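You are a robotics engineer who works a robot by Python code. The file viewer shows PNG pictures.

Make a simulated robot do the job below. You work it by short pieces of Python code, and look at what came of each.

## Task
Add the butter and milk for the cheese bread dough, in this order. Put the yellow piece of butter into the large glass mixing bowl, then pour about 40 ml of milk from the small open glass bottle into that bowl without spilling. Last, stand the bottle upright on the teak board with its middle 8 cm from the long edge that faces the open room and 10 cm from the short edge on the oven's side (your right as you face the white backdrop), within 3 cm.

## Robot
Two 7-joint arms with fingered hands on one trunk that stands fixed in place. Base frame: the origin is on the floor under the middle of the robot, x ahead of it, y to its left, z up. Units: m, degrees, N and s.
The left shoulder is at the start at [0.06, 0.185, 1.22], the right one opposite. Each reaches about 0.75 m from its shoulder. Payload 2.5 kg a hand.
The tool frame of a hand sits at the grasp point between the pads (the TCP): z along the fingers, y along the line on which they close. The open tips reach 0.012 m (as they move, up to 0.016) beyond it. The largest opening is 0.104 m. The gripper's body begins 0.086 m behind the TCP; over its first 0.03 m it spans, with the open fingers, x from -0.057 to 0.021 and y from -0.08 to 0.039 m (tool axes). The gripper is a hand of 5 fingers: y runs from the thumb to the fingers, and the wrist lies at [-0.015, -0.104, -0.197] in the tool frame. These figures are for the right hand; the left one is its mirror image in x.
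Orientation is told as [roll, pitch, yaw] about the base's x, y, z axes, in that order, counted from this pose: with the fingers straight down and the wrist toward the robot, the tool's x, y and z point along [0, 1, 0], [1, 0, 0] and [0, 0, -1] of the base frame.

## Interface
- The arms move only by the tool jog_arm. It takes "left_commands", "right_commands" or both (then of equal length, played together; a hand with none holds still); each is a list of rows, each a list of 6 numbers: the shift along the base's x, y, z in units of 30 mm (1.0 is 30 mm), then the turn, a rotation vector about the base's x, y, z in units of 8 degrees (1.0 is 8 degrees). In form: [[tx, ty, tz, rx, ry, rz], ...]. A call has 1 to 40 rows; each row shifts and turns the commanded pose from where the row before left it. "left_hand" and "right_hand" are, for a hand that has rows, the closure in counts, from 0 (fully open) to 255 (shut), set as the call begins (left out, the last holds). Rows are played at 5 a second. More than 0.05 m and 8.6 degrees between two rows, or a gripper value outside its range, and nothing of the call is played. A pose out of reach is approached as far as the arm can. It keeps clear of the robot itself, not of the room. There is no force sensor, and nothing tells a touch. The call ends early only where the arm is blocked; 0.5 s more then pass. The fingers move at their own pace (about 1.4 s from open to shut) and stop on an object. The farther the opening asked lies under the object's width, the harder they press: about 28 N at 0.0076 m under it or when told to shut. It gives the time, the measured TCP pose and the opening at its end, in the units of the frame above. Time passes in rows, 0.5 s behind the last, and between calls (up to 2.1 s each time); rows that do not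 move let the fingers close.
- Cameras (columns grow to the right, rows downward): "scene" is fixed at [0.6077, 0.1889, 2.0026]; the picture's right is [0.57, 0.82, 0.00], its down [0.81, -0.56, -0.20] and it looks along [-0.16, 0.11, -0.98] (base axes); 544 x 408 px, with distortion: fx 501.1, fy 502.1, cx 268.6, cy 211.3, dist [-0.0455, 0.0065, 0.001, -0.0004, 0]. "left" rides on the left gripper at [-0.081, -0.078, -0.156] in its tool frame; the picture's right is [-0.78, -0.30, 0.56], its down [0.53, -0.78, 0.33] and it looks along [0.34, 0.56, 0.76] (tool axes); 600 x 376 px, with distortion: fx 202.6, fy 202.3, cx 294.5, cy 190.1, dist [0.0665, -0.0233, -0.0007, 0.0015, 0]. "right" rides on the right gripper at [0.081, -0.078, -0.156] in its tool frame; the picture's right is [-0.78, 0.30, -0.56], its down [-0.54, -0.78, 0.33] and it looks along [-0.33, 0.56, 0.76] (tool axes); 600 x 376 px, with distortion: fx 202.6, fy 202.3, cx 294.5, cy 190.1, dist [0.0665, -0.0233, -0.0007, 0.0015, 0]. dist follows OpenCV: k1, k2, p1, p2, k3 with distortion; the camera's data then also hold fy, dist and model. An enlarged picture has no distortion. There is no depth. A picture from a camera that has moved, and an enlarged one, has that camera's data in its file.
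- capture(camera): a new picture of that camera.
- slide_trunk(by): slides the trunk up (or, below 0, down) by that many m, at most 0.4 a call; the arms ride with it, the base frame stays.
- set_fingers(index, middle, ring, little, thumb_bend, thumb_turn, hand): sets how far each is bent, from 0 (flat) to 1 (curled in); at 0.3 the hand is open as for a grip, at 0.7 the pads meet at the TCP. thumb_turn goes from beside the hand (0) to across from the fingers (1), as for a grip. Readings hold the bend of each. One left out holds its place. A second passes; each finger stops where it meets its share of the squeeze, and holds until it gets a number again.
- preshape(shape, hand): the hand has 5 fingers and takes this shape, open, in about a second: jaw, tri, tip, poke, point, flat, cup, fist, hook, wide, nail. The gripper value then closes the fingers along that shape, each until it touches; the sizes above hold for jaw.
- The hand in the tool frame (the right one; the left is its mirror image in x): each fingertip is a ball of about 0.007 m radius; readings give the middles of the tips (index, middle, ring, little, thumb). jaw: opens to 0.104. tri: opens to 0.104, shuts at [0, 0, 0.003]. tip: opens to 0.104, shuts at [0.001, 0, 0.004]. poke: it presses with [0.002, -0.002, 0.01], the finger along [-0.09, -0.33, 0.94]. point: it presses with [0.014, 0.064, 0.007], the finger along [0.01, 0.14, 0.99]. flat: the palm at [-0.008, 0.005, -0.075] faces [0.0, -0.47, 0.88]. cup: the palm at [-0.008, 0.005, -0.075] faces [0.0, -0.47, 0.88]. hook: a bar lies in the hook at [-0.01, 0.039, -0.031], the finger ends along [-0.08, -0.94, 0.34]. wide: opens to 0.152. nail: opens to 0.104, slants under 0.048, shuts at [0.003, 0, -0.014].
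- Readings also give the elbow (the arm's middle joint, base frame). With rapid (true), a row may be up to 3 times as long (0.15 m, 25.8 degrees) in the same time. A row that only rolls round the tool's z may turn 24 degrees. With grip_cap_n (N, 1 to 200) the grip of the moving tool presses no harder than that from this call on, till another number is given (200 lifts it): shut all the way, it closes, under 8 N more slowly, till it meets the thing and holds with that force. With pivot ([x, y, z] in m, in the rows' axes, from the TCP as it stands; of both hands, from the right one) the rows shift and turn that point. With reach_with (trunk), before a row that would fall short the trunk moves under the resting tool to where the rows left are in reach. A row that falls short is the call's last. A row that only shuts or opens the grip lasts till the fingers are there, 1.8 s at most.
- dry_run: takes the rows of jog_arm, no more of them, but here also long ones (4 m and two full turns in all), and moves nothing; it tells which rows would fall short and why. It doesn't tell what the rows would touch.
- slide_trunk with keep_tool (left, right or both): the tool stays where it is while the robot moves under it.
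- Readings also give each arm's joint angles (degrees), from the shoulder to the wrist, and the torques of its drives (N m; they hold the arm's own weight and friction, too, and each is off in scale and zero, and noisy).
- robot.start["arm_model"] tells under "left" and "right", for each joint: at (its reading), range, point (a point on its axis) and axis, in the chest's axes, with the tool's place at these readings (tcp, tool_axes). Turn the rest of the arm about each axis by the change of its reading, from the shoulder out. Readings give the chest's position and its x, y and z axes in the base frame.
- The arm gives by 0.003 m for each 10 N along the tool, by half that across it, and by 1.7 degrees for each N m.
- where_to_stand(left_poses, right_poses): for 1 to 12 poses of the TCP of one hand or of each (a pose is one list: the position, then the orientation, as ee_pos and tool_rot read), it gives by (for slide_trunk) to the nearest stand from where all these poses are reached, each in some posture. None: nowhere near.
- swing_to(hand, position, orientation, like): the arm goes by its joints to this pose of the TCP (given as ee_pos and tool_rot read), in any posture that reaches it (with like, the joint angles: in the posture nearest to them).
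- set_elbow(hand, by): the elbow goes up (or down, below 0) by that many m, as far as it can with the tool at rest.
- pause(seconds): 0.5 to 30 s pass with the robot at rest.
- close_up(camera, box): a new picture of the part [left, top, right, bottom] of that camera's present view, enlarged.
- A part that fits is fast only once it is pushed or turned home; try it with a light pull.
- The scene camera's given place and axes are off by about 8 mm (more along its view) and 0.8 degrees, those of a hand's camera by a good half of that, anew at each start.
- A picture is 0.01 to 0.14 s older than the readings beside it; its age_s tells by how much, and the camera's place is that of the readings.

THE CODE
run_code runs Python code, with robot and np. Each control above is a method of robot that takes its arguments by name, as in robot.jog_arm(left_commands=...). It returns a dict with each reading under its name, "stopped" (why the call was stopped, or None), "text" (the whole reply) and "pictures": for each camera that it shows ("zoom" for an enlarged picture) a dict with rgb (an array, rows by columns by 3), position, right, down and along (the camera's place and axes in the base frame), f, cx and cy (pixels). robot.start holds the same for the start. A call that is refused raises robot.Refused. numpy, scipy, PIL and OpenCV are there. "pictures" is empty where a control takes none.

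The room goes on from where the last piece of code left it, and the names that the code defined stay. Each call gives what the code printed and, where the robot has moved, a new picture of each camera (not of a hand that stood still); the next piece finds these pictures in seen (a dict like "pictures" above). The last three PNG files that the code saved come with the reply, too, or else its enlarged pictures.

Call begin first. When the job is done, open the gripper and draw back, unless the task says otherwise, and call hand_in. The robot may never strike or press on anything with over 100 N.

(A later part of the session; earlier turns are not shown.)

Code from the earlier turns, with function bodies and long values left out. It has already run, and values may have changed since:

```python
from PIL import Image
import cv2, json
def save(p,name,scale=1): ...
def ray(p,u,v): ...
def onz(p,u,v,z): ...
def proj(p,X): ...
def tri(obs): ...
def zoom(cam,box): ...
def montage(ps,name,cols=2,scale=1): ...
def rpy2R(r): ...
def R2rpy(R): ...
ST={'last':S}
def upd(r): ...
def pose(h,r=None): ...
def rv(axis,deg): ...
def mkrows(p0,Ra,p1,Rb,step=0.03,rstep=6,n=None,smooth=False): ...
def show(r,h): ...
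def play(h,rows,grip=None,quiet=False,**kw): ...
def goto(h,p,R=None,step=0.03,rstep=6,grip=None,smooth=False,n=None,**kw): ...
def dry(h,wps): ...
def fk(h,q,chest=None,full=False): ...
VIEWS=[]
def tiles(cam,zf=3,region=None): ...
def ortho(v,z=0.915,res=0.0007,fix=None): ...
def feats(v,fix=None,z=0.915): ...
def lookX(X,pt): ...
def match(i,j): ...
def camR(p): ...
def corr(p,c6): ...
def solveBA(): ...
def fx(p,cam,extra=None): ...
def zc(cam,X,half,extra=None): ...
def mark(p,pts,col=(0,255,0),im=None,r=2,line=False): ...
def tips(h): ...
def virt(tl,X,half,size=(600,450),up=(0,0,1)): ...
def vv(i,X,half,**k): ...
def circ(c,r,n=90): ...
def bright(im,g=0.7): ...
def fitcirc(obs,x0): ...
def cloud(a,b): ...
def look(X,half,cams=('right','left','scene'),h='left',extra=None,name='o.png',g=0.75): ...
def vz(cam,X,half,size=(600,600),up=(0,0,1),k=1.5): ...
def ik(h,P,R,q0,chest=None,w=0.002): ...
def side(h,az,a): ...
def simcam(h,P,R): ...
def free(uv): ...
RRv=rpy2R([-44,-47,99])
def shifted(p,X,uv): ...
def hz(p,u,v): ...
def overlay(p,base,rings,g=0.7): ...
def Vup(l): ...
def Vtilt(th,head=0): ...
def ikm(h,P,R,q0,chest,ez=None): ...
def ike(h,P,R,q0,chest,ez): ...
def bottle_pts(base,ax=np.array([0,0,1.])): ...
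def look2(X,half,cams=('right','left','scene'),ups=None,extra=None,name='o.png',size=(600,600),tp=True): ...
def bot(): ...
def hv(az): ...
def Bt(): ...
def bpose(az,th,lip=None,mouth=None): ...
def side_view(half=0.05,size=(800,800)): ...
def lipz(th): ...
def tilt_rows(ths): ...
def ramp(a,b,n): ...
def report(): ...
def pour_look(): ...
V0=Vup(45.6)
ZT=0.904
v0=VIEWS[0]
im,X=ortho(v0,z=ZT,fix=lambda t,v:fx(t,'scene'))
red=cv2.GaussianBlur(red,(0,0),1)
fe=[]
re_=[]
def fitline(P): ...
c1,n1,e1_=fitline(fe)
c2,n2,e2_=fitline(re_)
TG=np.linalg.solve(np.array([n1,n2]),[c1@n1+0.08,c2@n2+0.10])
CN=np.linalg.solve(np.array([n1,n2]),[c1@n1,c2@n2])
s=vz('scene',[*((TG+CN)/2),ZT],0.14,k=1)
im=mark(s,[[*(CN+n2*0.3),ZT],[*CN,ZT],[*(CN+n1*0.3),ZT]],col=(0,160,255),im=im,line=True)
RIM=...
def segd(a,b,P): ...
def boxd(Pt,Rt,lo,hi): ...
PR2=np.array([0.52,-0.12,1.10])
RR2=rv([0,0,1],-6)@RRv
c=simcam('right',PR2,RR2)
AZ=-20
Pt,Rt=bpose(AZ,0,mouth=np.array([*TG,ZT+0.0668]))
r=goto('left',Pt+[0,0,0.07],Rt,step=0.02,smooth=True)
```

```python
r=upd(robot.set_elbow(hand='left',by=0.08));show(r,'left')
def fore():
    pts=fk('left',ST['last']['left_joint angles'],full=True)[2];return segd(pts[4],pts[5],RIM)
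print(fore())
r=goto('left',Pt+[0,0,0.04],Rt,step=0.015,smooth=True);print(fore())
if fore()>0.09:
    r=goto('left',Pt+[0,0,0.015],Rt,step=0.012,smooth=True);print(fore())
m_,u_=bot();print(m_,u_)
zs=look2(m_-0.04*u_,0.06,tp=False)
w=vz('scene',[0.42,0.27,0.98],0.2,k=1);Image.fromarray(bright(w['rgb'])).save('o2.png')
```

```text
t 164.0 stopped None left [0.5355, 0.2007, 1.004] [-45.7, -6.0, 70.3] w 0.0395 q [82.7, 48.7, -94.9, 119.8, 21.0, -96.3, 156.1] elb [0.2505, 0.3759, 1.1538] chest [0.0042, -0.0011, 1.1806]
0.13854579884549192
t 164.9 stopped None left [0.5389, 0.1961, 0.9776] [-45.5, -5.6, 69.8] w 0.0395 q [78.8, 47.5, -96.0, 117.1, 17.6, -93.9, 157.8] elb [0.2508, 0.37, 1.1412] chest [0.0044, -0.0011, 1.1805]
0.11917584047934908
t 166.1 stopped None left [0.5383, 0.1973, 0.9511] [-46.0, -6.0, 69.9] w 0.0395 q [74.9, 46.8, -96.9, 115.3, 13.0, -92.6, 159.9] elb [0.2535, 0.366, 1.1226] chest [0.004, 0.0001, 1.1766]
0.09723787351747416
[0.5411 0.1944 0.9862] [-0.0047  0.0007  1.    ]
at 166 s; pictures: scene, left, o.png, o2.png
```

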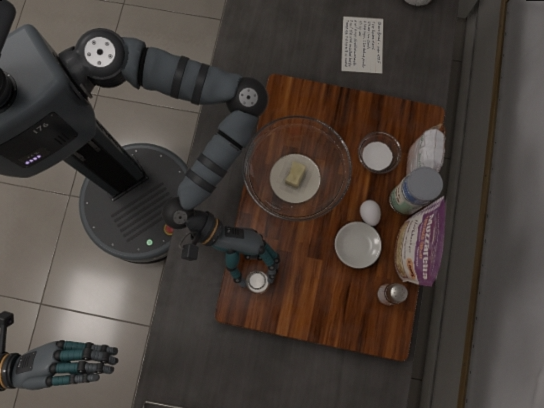

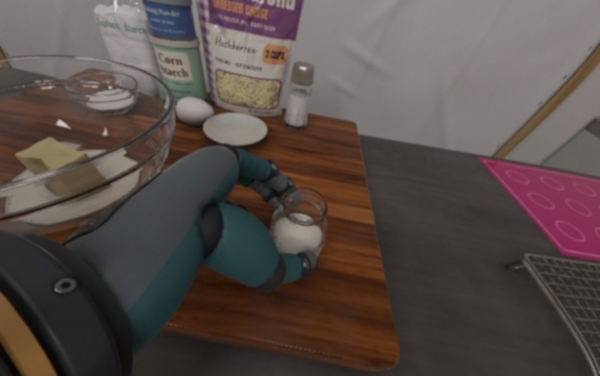

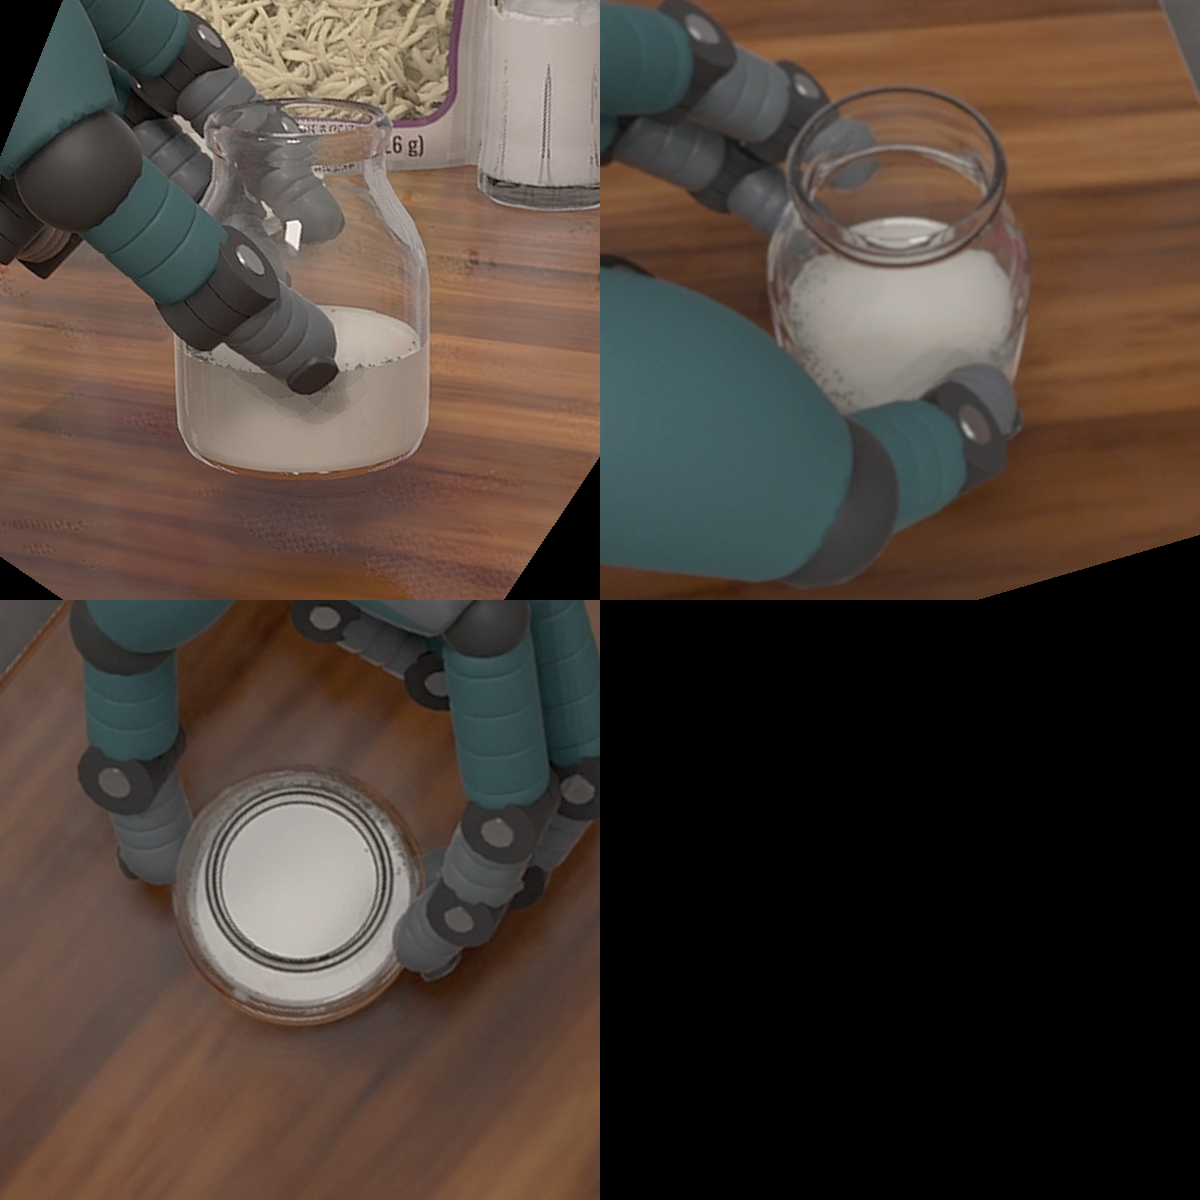

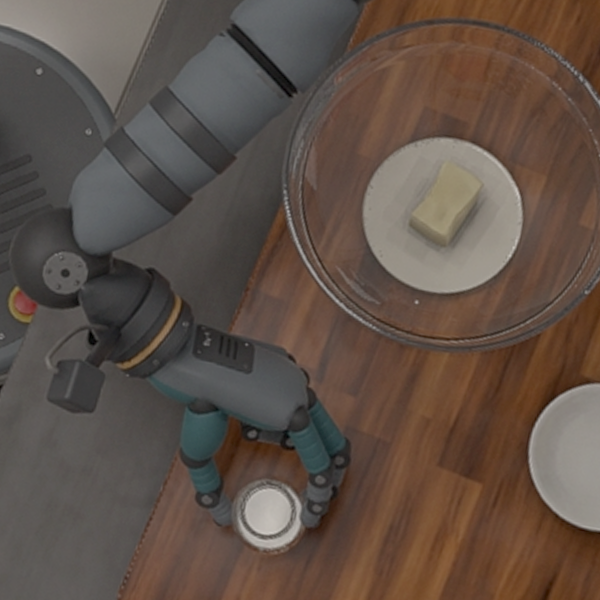

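```python
XT=np.array([*TG,ZT+0.018]);steps=[]
def snap():
    v=vz('right',XT,0.04,size=(600,450),k=1.3);steps.append(v);return v
play('left',[[0,0,-0.003/0.03,0,0,0]]*3);snap();print(fore())
play('left',[[0,0,-0.0015/0.03,0,0,0]]*2);snap()
play('left',[[0,0,-0.0015/0.03,0,0,0]]*2);snap();print(ST['last']['left_joint torques'])
def flow(a,b,box):
    x0,y0,x1,y1=box;A=cv2.cvtColor(a['rgb'],cv2.COLOR_RGB2GRAY);B=cv2.cvtColor(b['rgb'],cv2.COLOR_RGB2GRAY)
    res=cv2.matchTemplate(B,A[y0:y1,x0:x1],cv2.TM_CCOEFF_NORMED);_,m,_,loc=cv2.minMaxLoc(res);return loc[0]-x0,loc[1]-y0,round(m,2)
montage([Image.fromarray(bright(p['rgb'])) for p in steps],'o.png',2)
```

```text
t 167.2 stopped None left [0.5374, 0.1976, 0.9435] [-46.0, -6.0, 69.9] w 0.0395 q [71.2, 47.0, -93.9, 114.8, 10.8, -92.4, 158.5] elb [0.2465, 0.3698, 1.112] chest [0.0043, -0.0005, 1.1772]
0.08906223719140977
t 168.0 stopped None left [0.5377, 0.1983, 0.9396] [-46.0, -6.0, 69.9] w 0.0395 q [70.8, 46.9, -94.0, 114.6, 10.4, -92.2, 158.8] elb [0.2496, 0.3701, 1.108] chest [0.0043, -0.0005, 1.1772]
t 168.8 stopped None left [0.5389, 0.1962, 0.936] [-46.0, -6.0, 69.9] w 0.0395 q [70.4, 46.5, -94.1, 113.9, 10.0, -91.9, 159.0] elb [0.2476, 0.3704, 1.1059] chest [0.0043, -0.0005, 1.1772]
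[8.72, 0.48, 5.2, 1.06, -1.15, -0.37, -0.03]
at 169 s; pictures: scene, left, o.png
```

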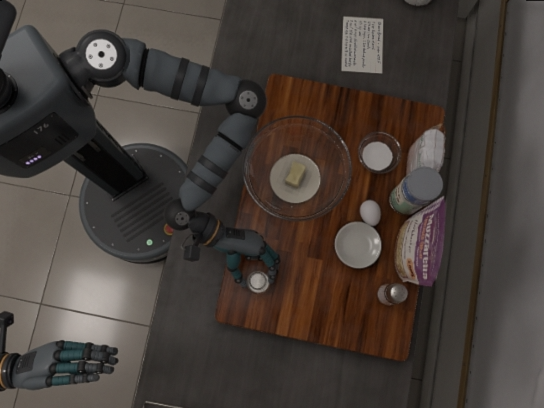

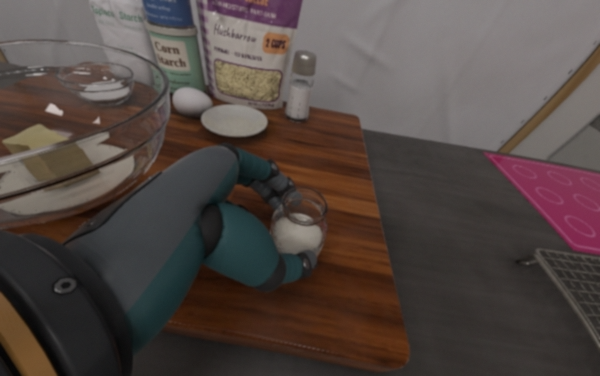

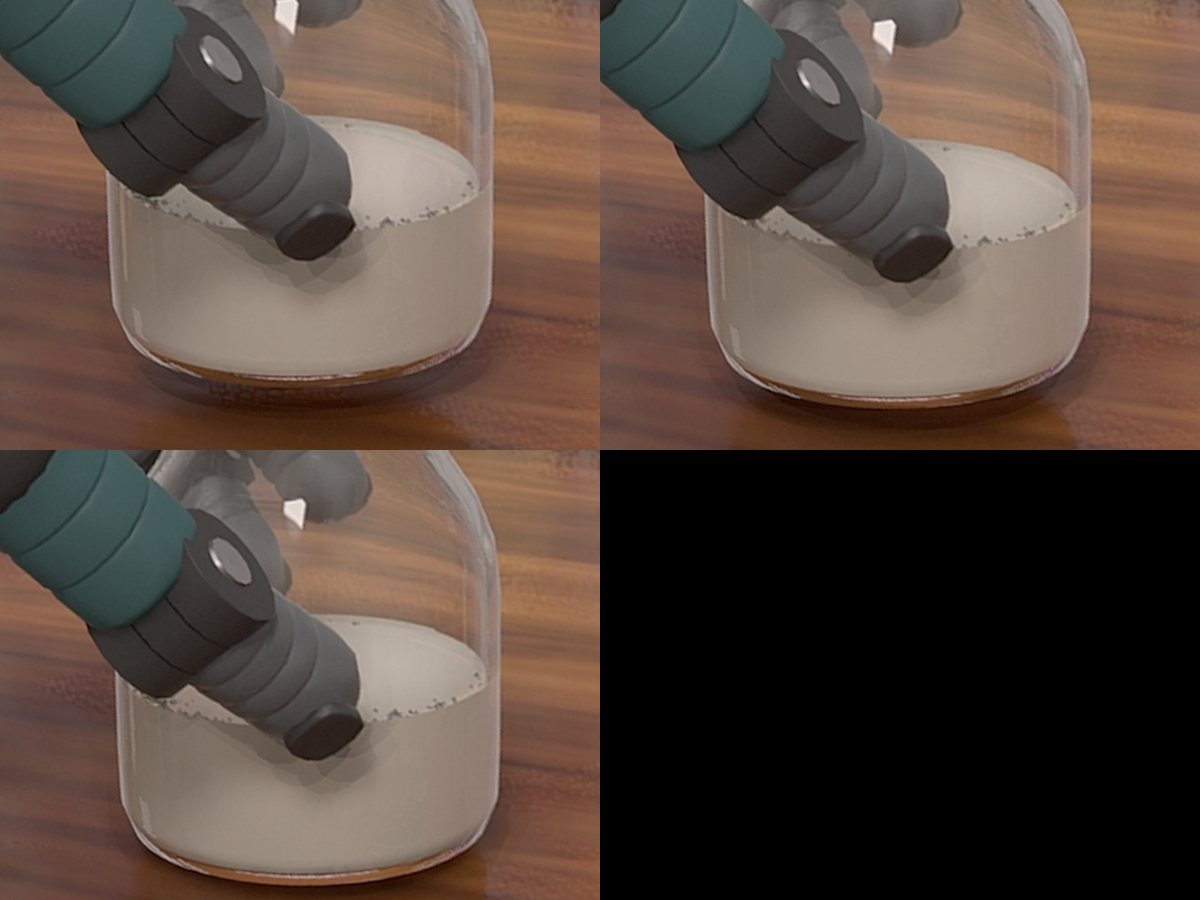

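```python
steps=[];XT=np.array([*TG,ZT+0.010]);snap()
play('left',[[0,0,-0.0015/0.03,0,0,0]]);snap();print(ST['last']['left_joint torques'])
play('left',[[0,0,-0.0015/0.03,0,0,0]]);snap();print(ST['last']['left_joint torques'],fore())
for a_,b_ in zip(steps[:-1],steps[1:]): print('bottle',flow(a_,b_,(330,300,480,385)),'thumb',flow(a_,b_,(150,20,280,120)))
montage([Image.fromarray(bright(p['rgb'])) for p in steps],'o.png',2)
```

```text
t 169.2 stopped None left [0.5378, 0.1976, 0.9344] [-46.0, -5.9, 70.0] w 0.0395 q [70.2, 46.7, -94.2, 113.9, 9.7, -91.7, 159.1] elb [0.2472, 0.3674, 1.1082] chest [0.0043, -0.0005, 1.1772]
[8.01, 1.07, 4.43, 0.91, -0.95, -0.22, -0.03]
t 169.6 stopped None left [0.5381, 0.1977, 0.9341] [-46.0, -5.9, 70.0] w 0.0395 q [70.1, 46.7, -94.2, 113.7, 9.7, -91.6, 159.1] elb [0.2472, 0.3674, 1.1082] chest [0.0041, -0.0007, 1.1772]
[6.95, 0.51, 3.89, 0.66, -0.65, -0.15, -0.08] 0.08374258158282769
bottle (-6, 2, 0.99) thumb (-4, 4, 0.99)
bottle (0, 1, 1.0) thumb (3, 2, 0.99)
at 170 s; pictures: scene, o.png
```

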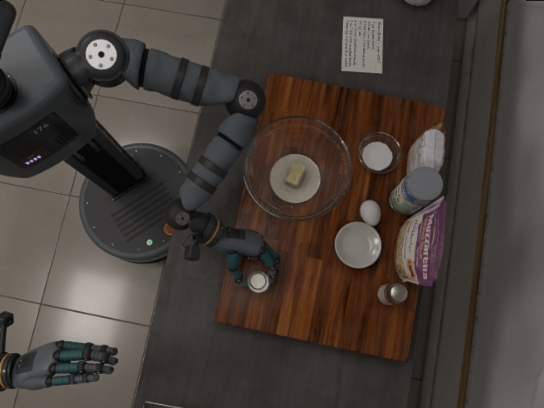

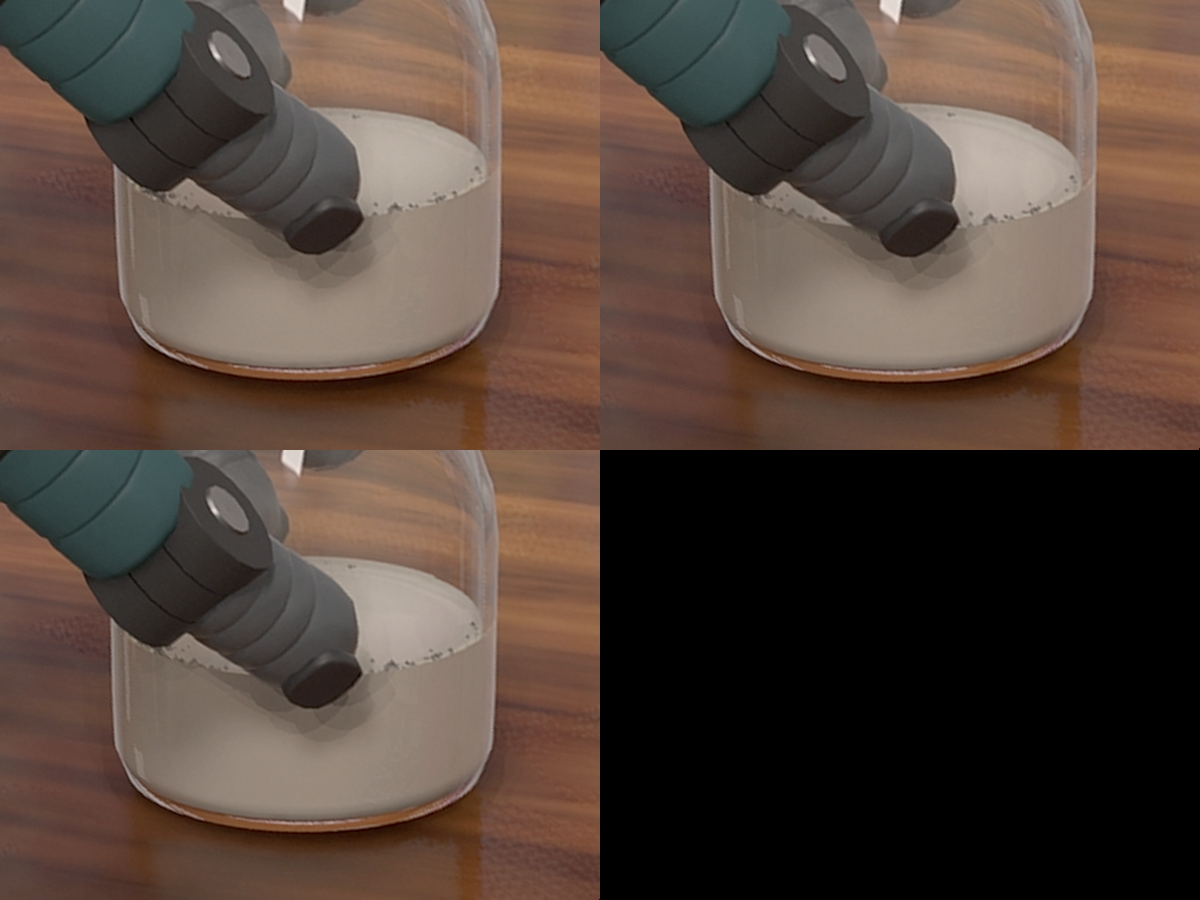

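```python
play('left',[[0,0,0.0015/0.03,0,0,0],[0]*6],grip=255,grip_cap_n=5)
r=play('left',[[0]*6]*4,grip=110)
r=play('left',[[0]*6]*4,grip=45);print(r['left_fingertips'])
zs=look2(np.array([*TG,ZT+0.033]),0.075,tp=False)
```

```text
t 170.5 stopped None left [0.5378, 0.1974, 0.9341] [-46.0, -5.9, 70.0] w 0.0409 q [70.1, 46.6, -94.1, 113.8, 9.8, -91.8, 159.0] elb [0.2478, 0.3672, 1.1066] chest [0.004, -0.0005, 1.1772]
t 172.4 stopped None left [0.5385, 0.198, 0.9345] [-46.0, -6.0, 69.9] w 0.0606 q [70.1, 46.6, -94.1, 113.7, 9.8, -91.6, 159.0] elb [0.2488, 0.3674, 1.1073] chest [0.0042, -0.0005, 1.1772]
t 173.8 stopped None left [0.5385, 0.198, 0.9344] [-46.0, -6.0, 69.9] w 0.089 q [70.1, 46.6, -94.1, 113.7, 9.8, -91.6, 159.0] elb [0.2488, 0.3674, 1.1073] chest [0.0042, -0.0005, 1.1772]
[[-0.0098, 0.0503, 0.0045], [0.0089, 0.0497, 0.0035], [0.0247, -0.0071, -0.0559], [0.0368, -0.0077, -0.0617], [0.0003, -0.0507, 0.0029]]
at 174 s; pictures: scene, left, o.png
```

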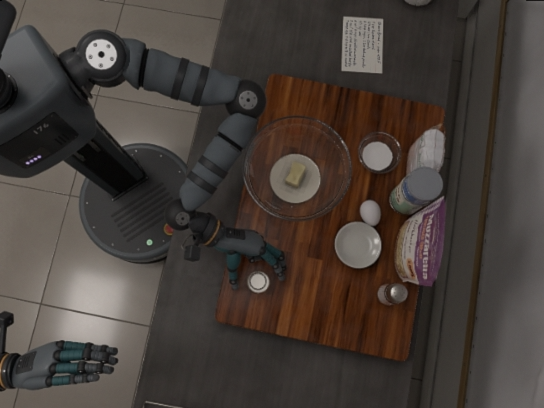

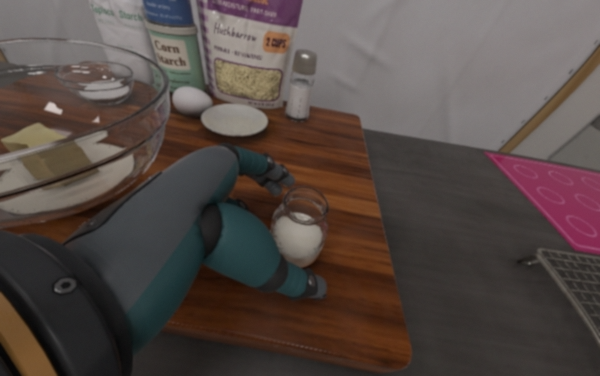

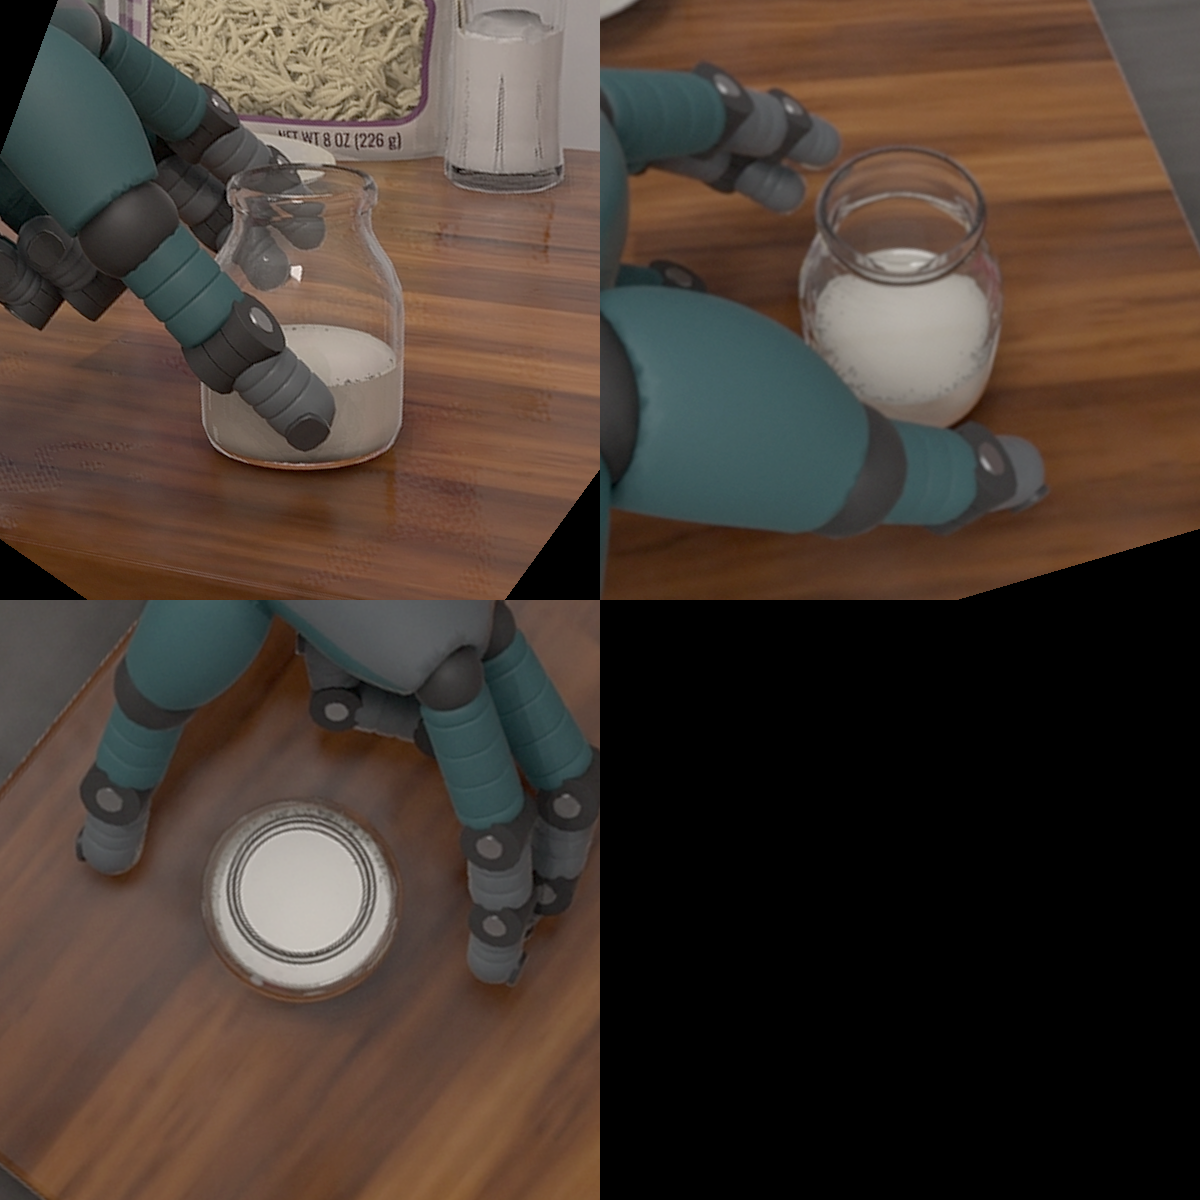

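```python
P,R=pose('left')
print(dry('left',[(P+[0,0,0.16],R),([0.44,0.26,1.22],side('left',-60,60)),([0.33,0.30,1.28],side('left',-85,75))])[:300])
r=goto('left',P+[0,0,0.16],R,step=0.025,smooth=True)
```

```text
every row is in reach
left fingertips at the last pose, as now bent (base frame): [[0.381, 0.295, 1.279], [0.38, 0.311, 1.275], [0.32, 0.338, 1.328], [0.318, 0.351, 1.331], [0.28, 0.294, 1.277]]
t 176.1 stopped None left [0.5385, 0.1961, 1.0964] [-46.0, -6.0, 69.9] w 0.089 q [89.2, 48.3, -80.2, 120.1, 32.3, -103.3, 143.1] elb [0.252, 0.3718, 1.1736] chest [0.0035, -0.0007, 1.1735]
at 176 s; pictures: scene, left
```

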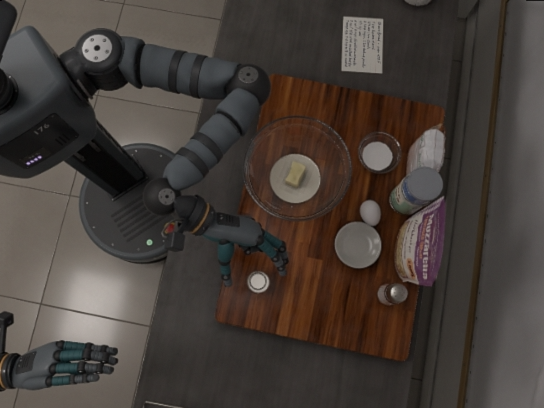

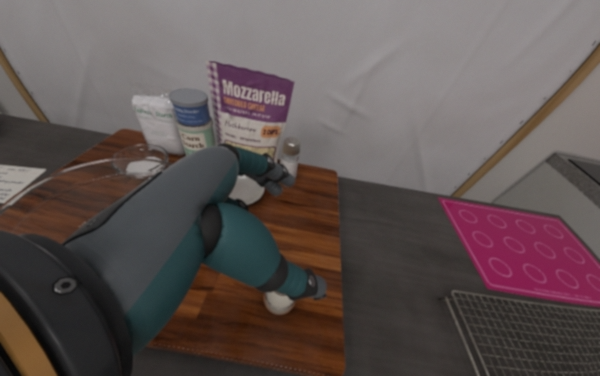

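```python
r=goto('left',[0.44,0.26,1.22],side('left',-60,60),smooth=True,grip=0)
r=goto('left',[0.31,0.30,1.29],side('left',-85,75),smooth=True)
r=upd(robot.pause(seconds=2))
vend=tiles('scene',4);VIEWS.pop()
fxs=lambda t,v:fx(t,'scene')
A_,X=ortho(VIEWS[0],z=ZT,fix=fxs);B_,_=ortho(vend,z=ZT,fix=fxs)
B2=bright(B_).copy()
k=np.unravel_index(np.argmin(np.linalg.norm(X[...,:2]-TG,axis=-1)),X.shape[:2]);cv2.circle(B2,(int(k[1]),int(k[0])),int(0.03/0.0007),(0,255,0),1)
montage([Image.fromarray(bright(A_)),Image.fromarray(B2)],'o.png',2,0.85)
fb=[vz(c,[*TG,ZT+0.033],0.05,k=1.2) for c in ('right','scene')]
fw=[vz(c,[0.3947,0.3936,0.92],0.08,k=1.2) for c in ('right','scene')]
montage([overlay(p,[*TG,ZT],[(17,66.8,(0,255,0))]) for p in fb]+[Image.fromarray(bright(p['rgb'])) for p in fw],'o2.png',2)
```

```text
t 179.3 stopped None left [0.4404, 0.2615, 1.2178] [-30.0, -0.2, 30.0] w 0.0976 q [107.7, 72.7, -61.3, 110.8, 84.6, -92.5, 77.1] elb [0.1485, 0.438, 1.2138] chest [0.0037, 0.001, 1.1747]
t 181.2 stopped None left [0.3099, 0.3013, 1.2902] [-15.1, 0.0, 5.3] w 0.0976 q [133.3, 74.5, -63.4, 99.8, 105.8, -115.8, 44.9] elb [0.1223, 0.441, 1.2496] chest [0.003, -0.0002, 1.1805]
at 187 s; pictures: scene, left, o.png, o2.png
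```

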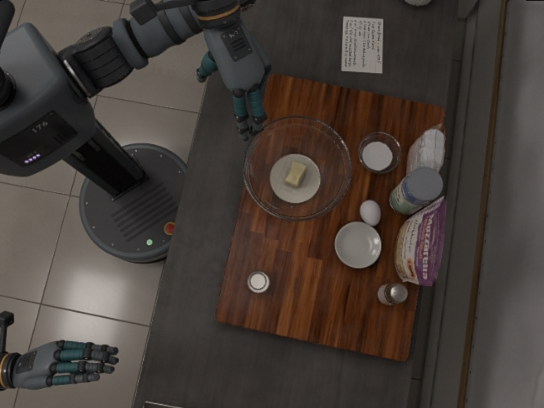

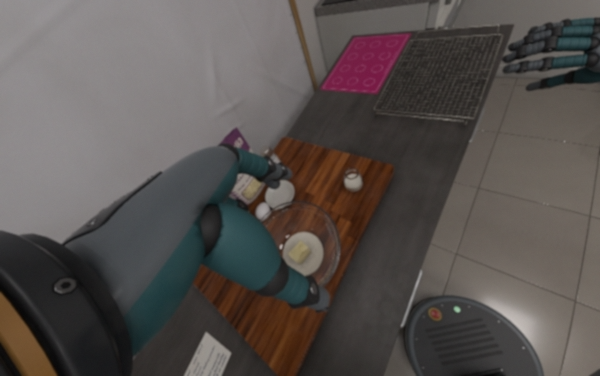

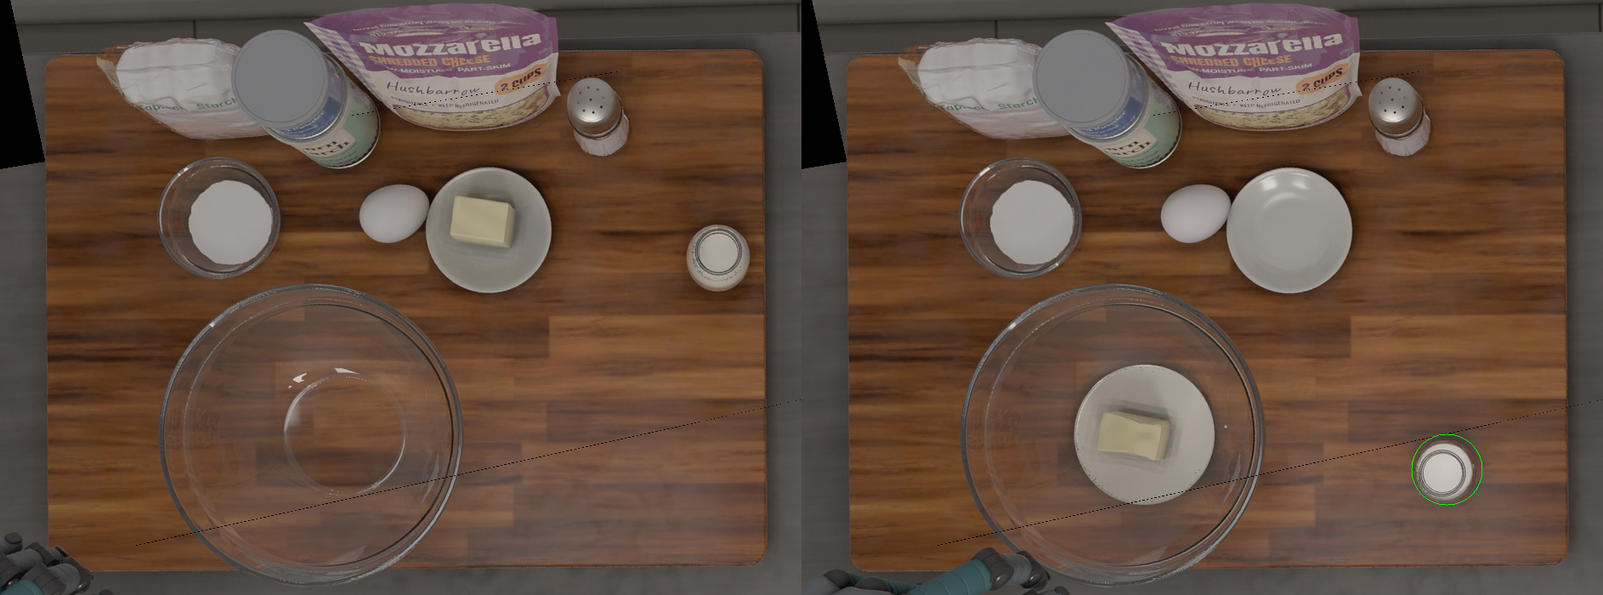

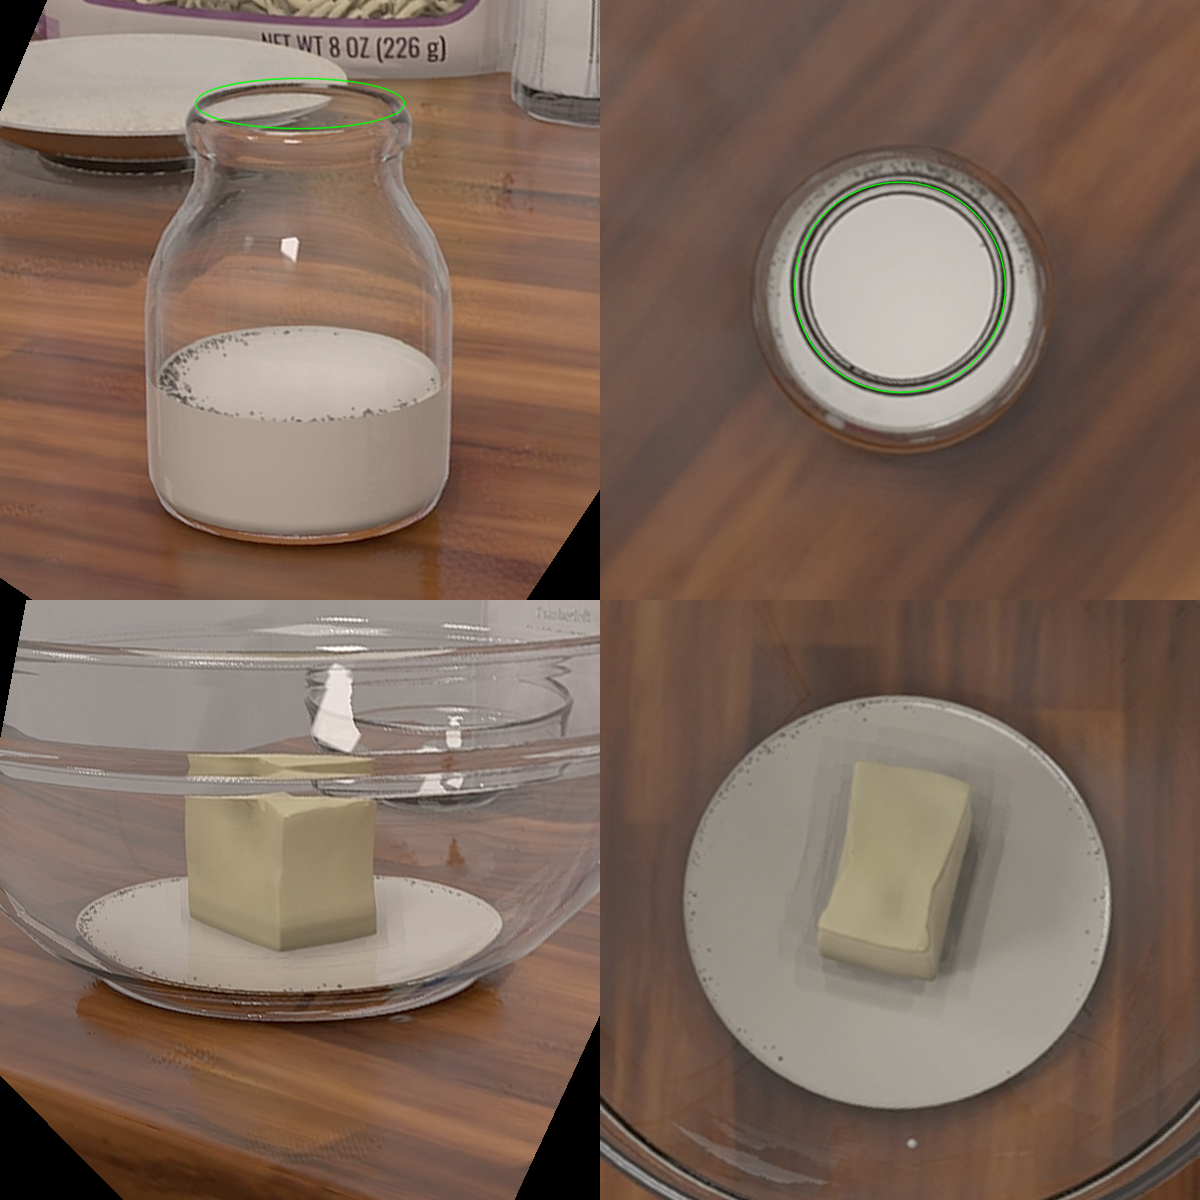

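Request:
hand_in()

```text
Handed in.
```

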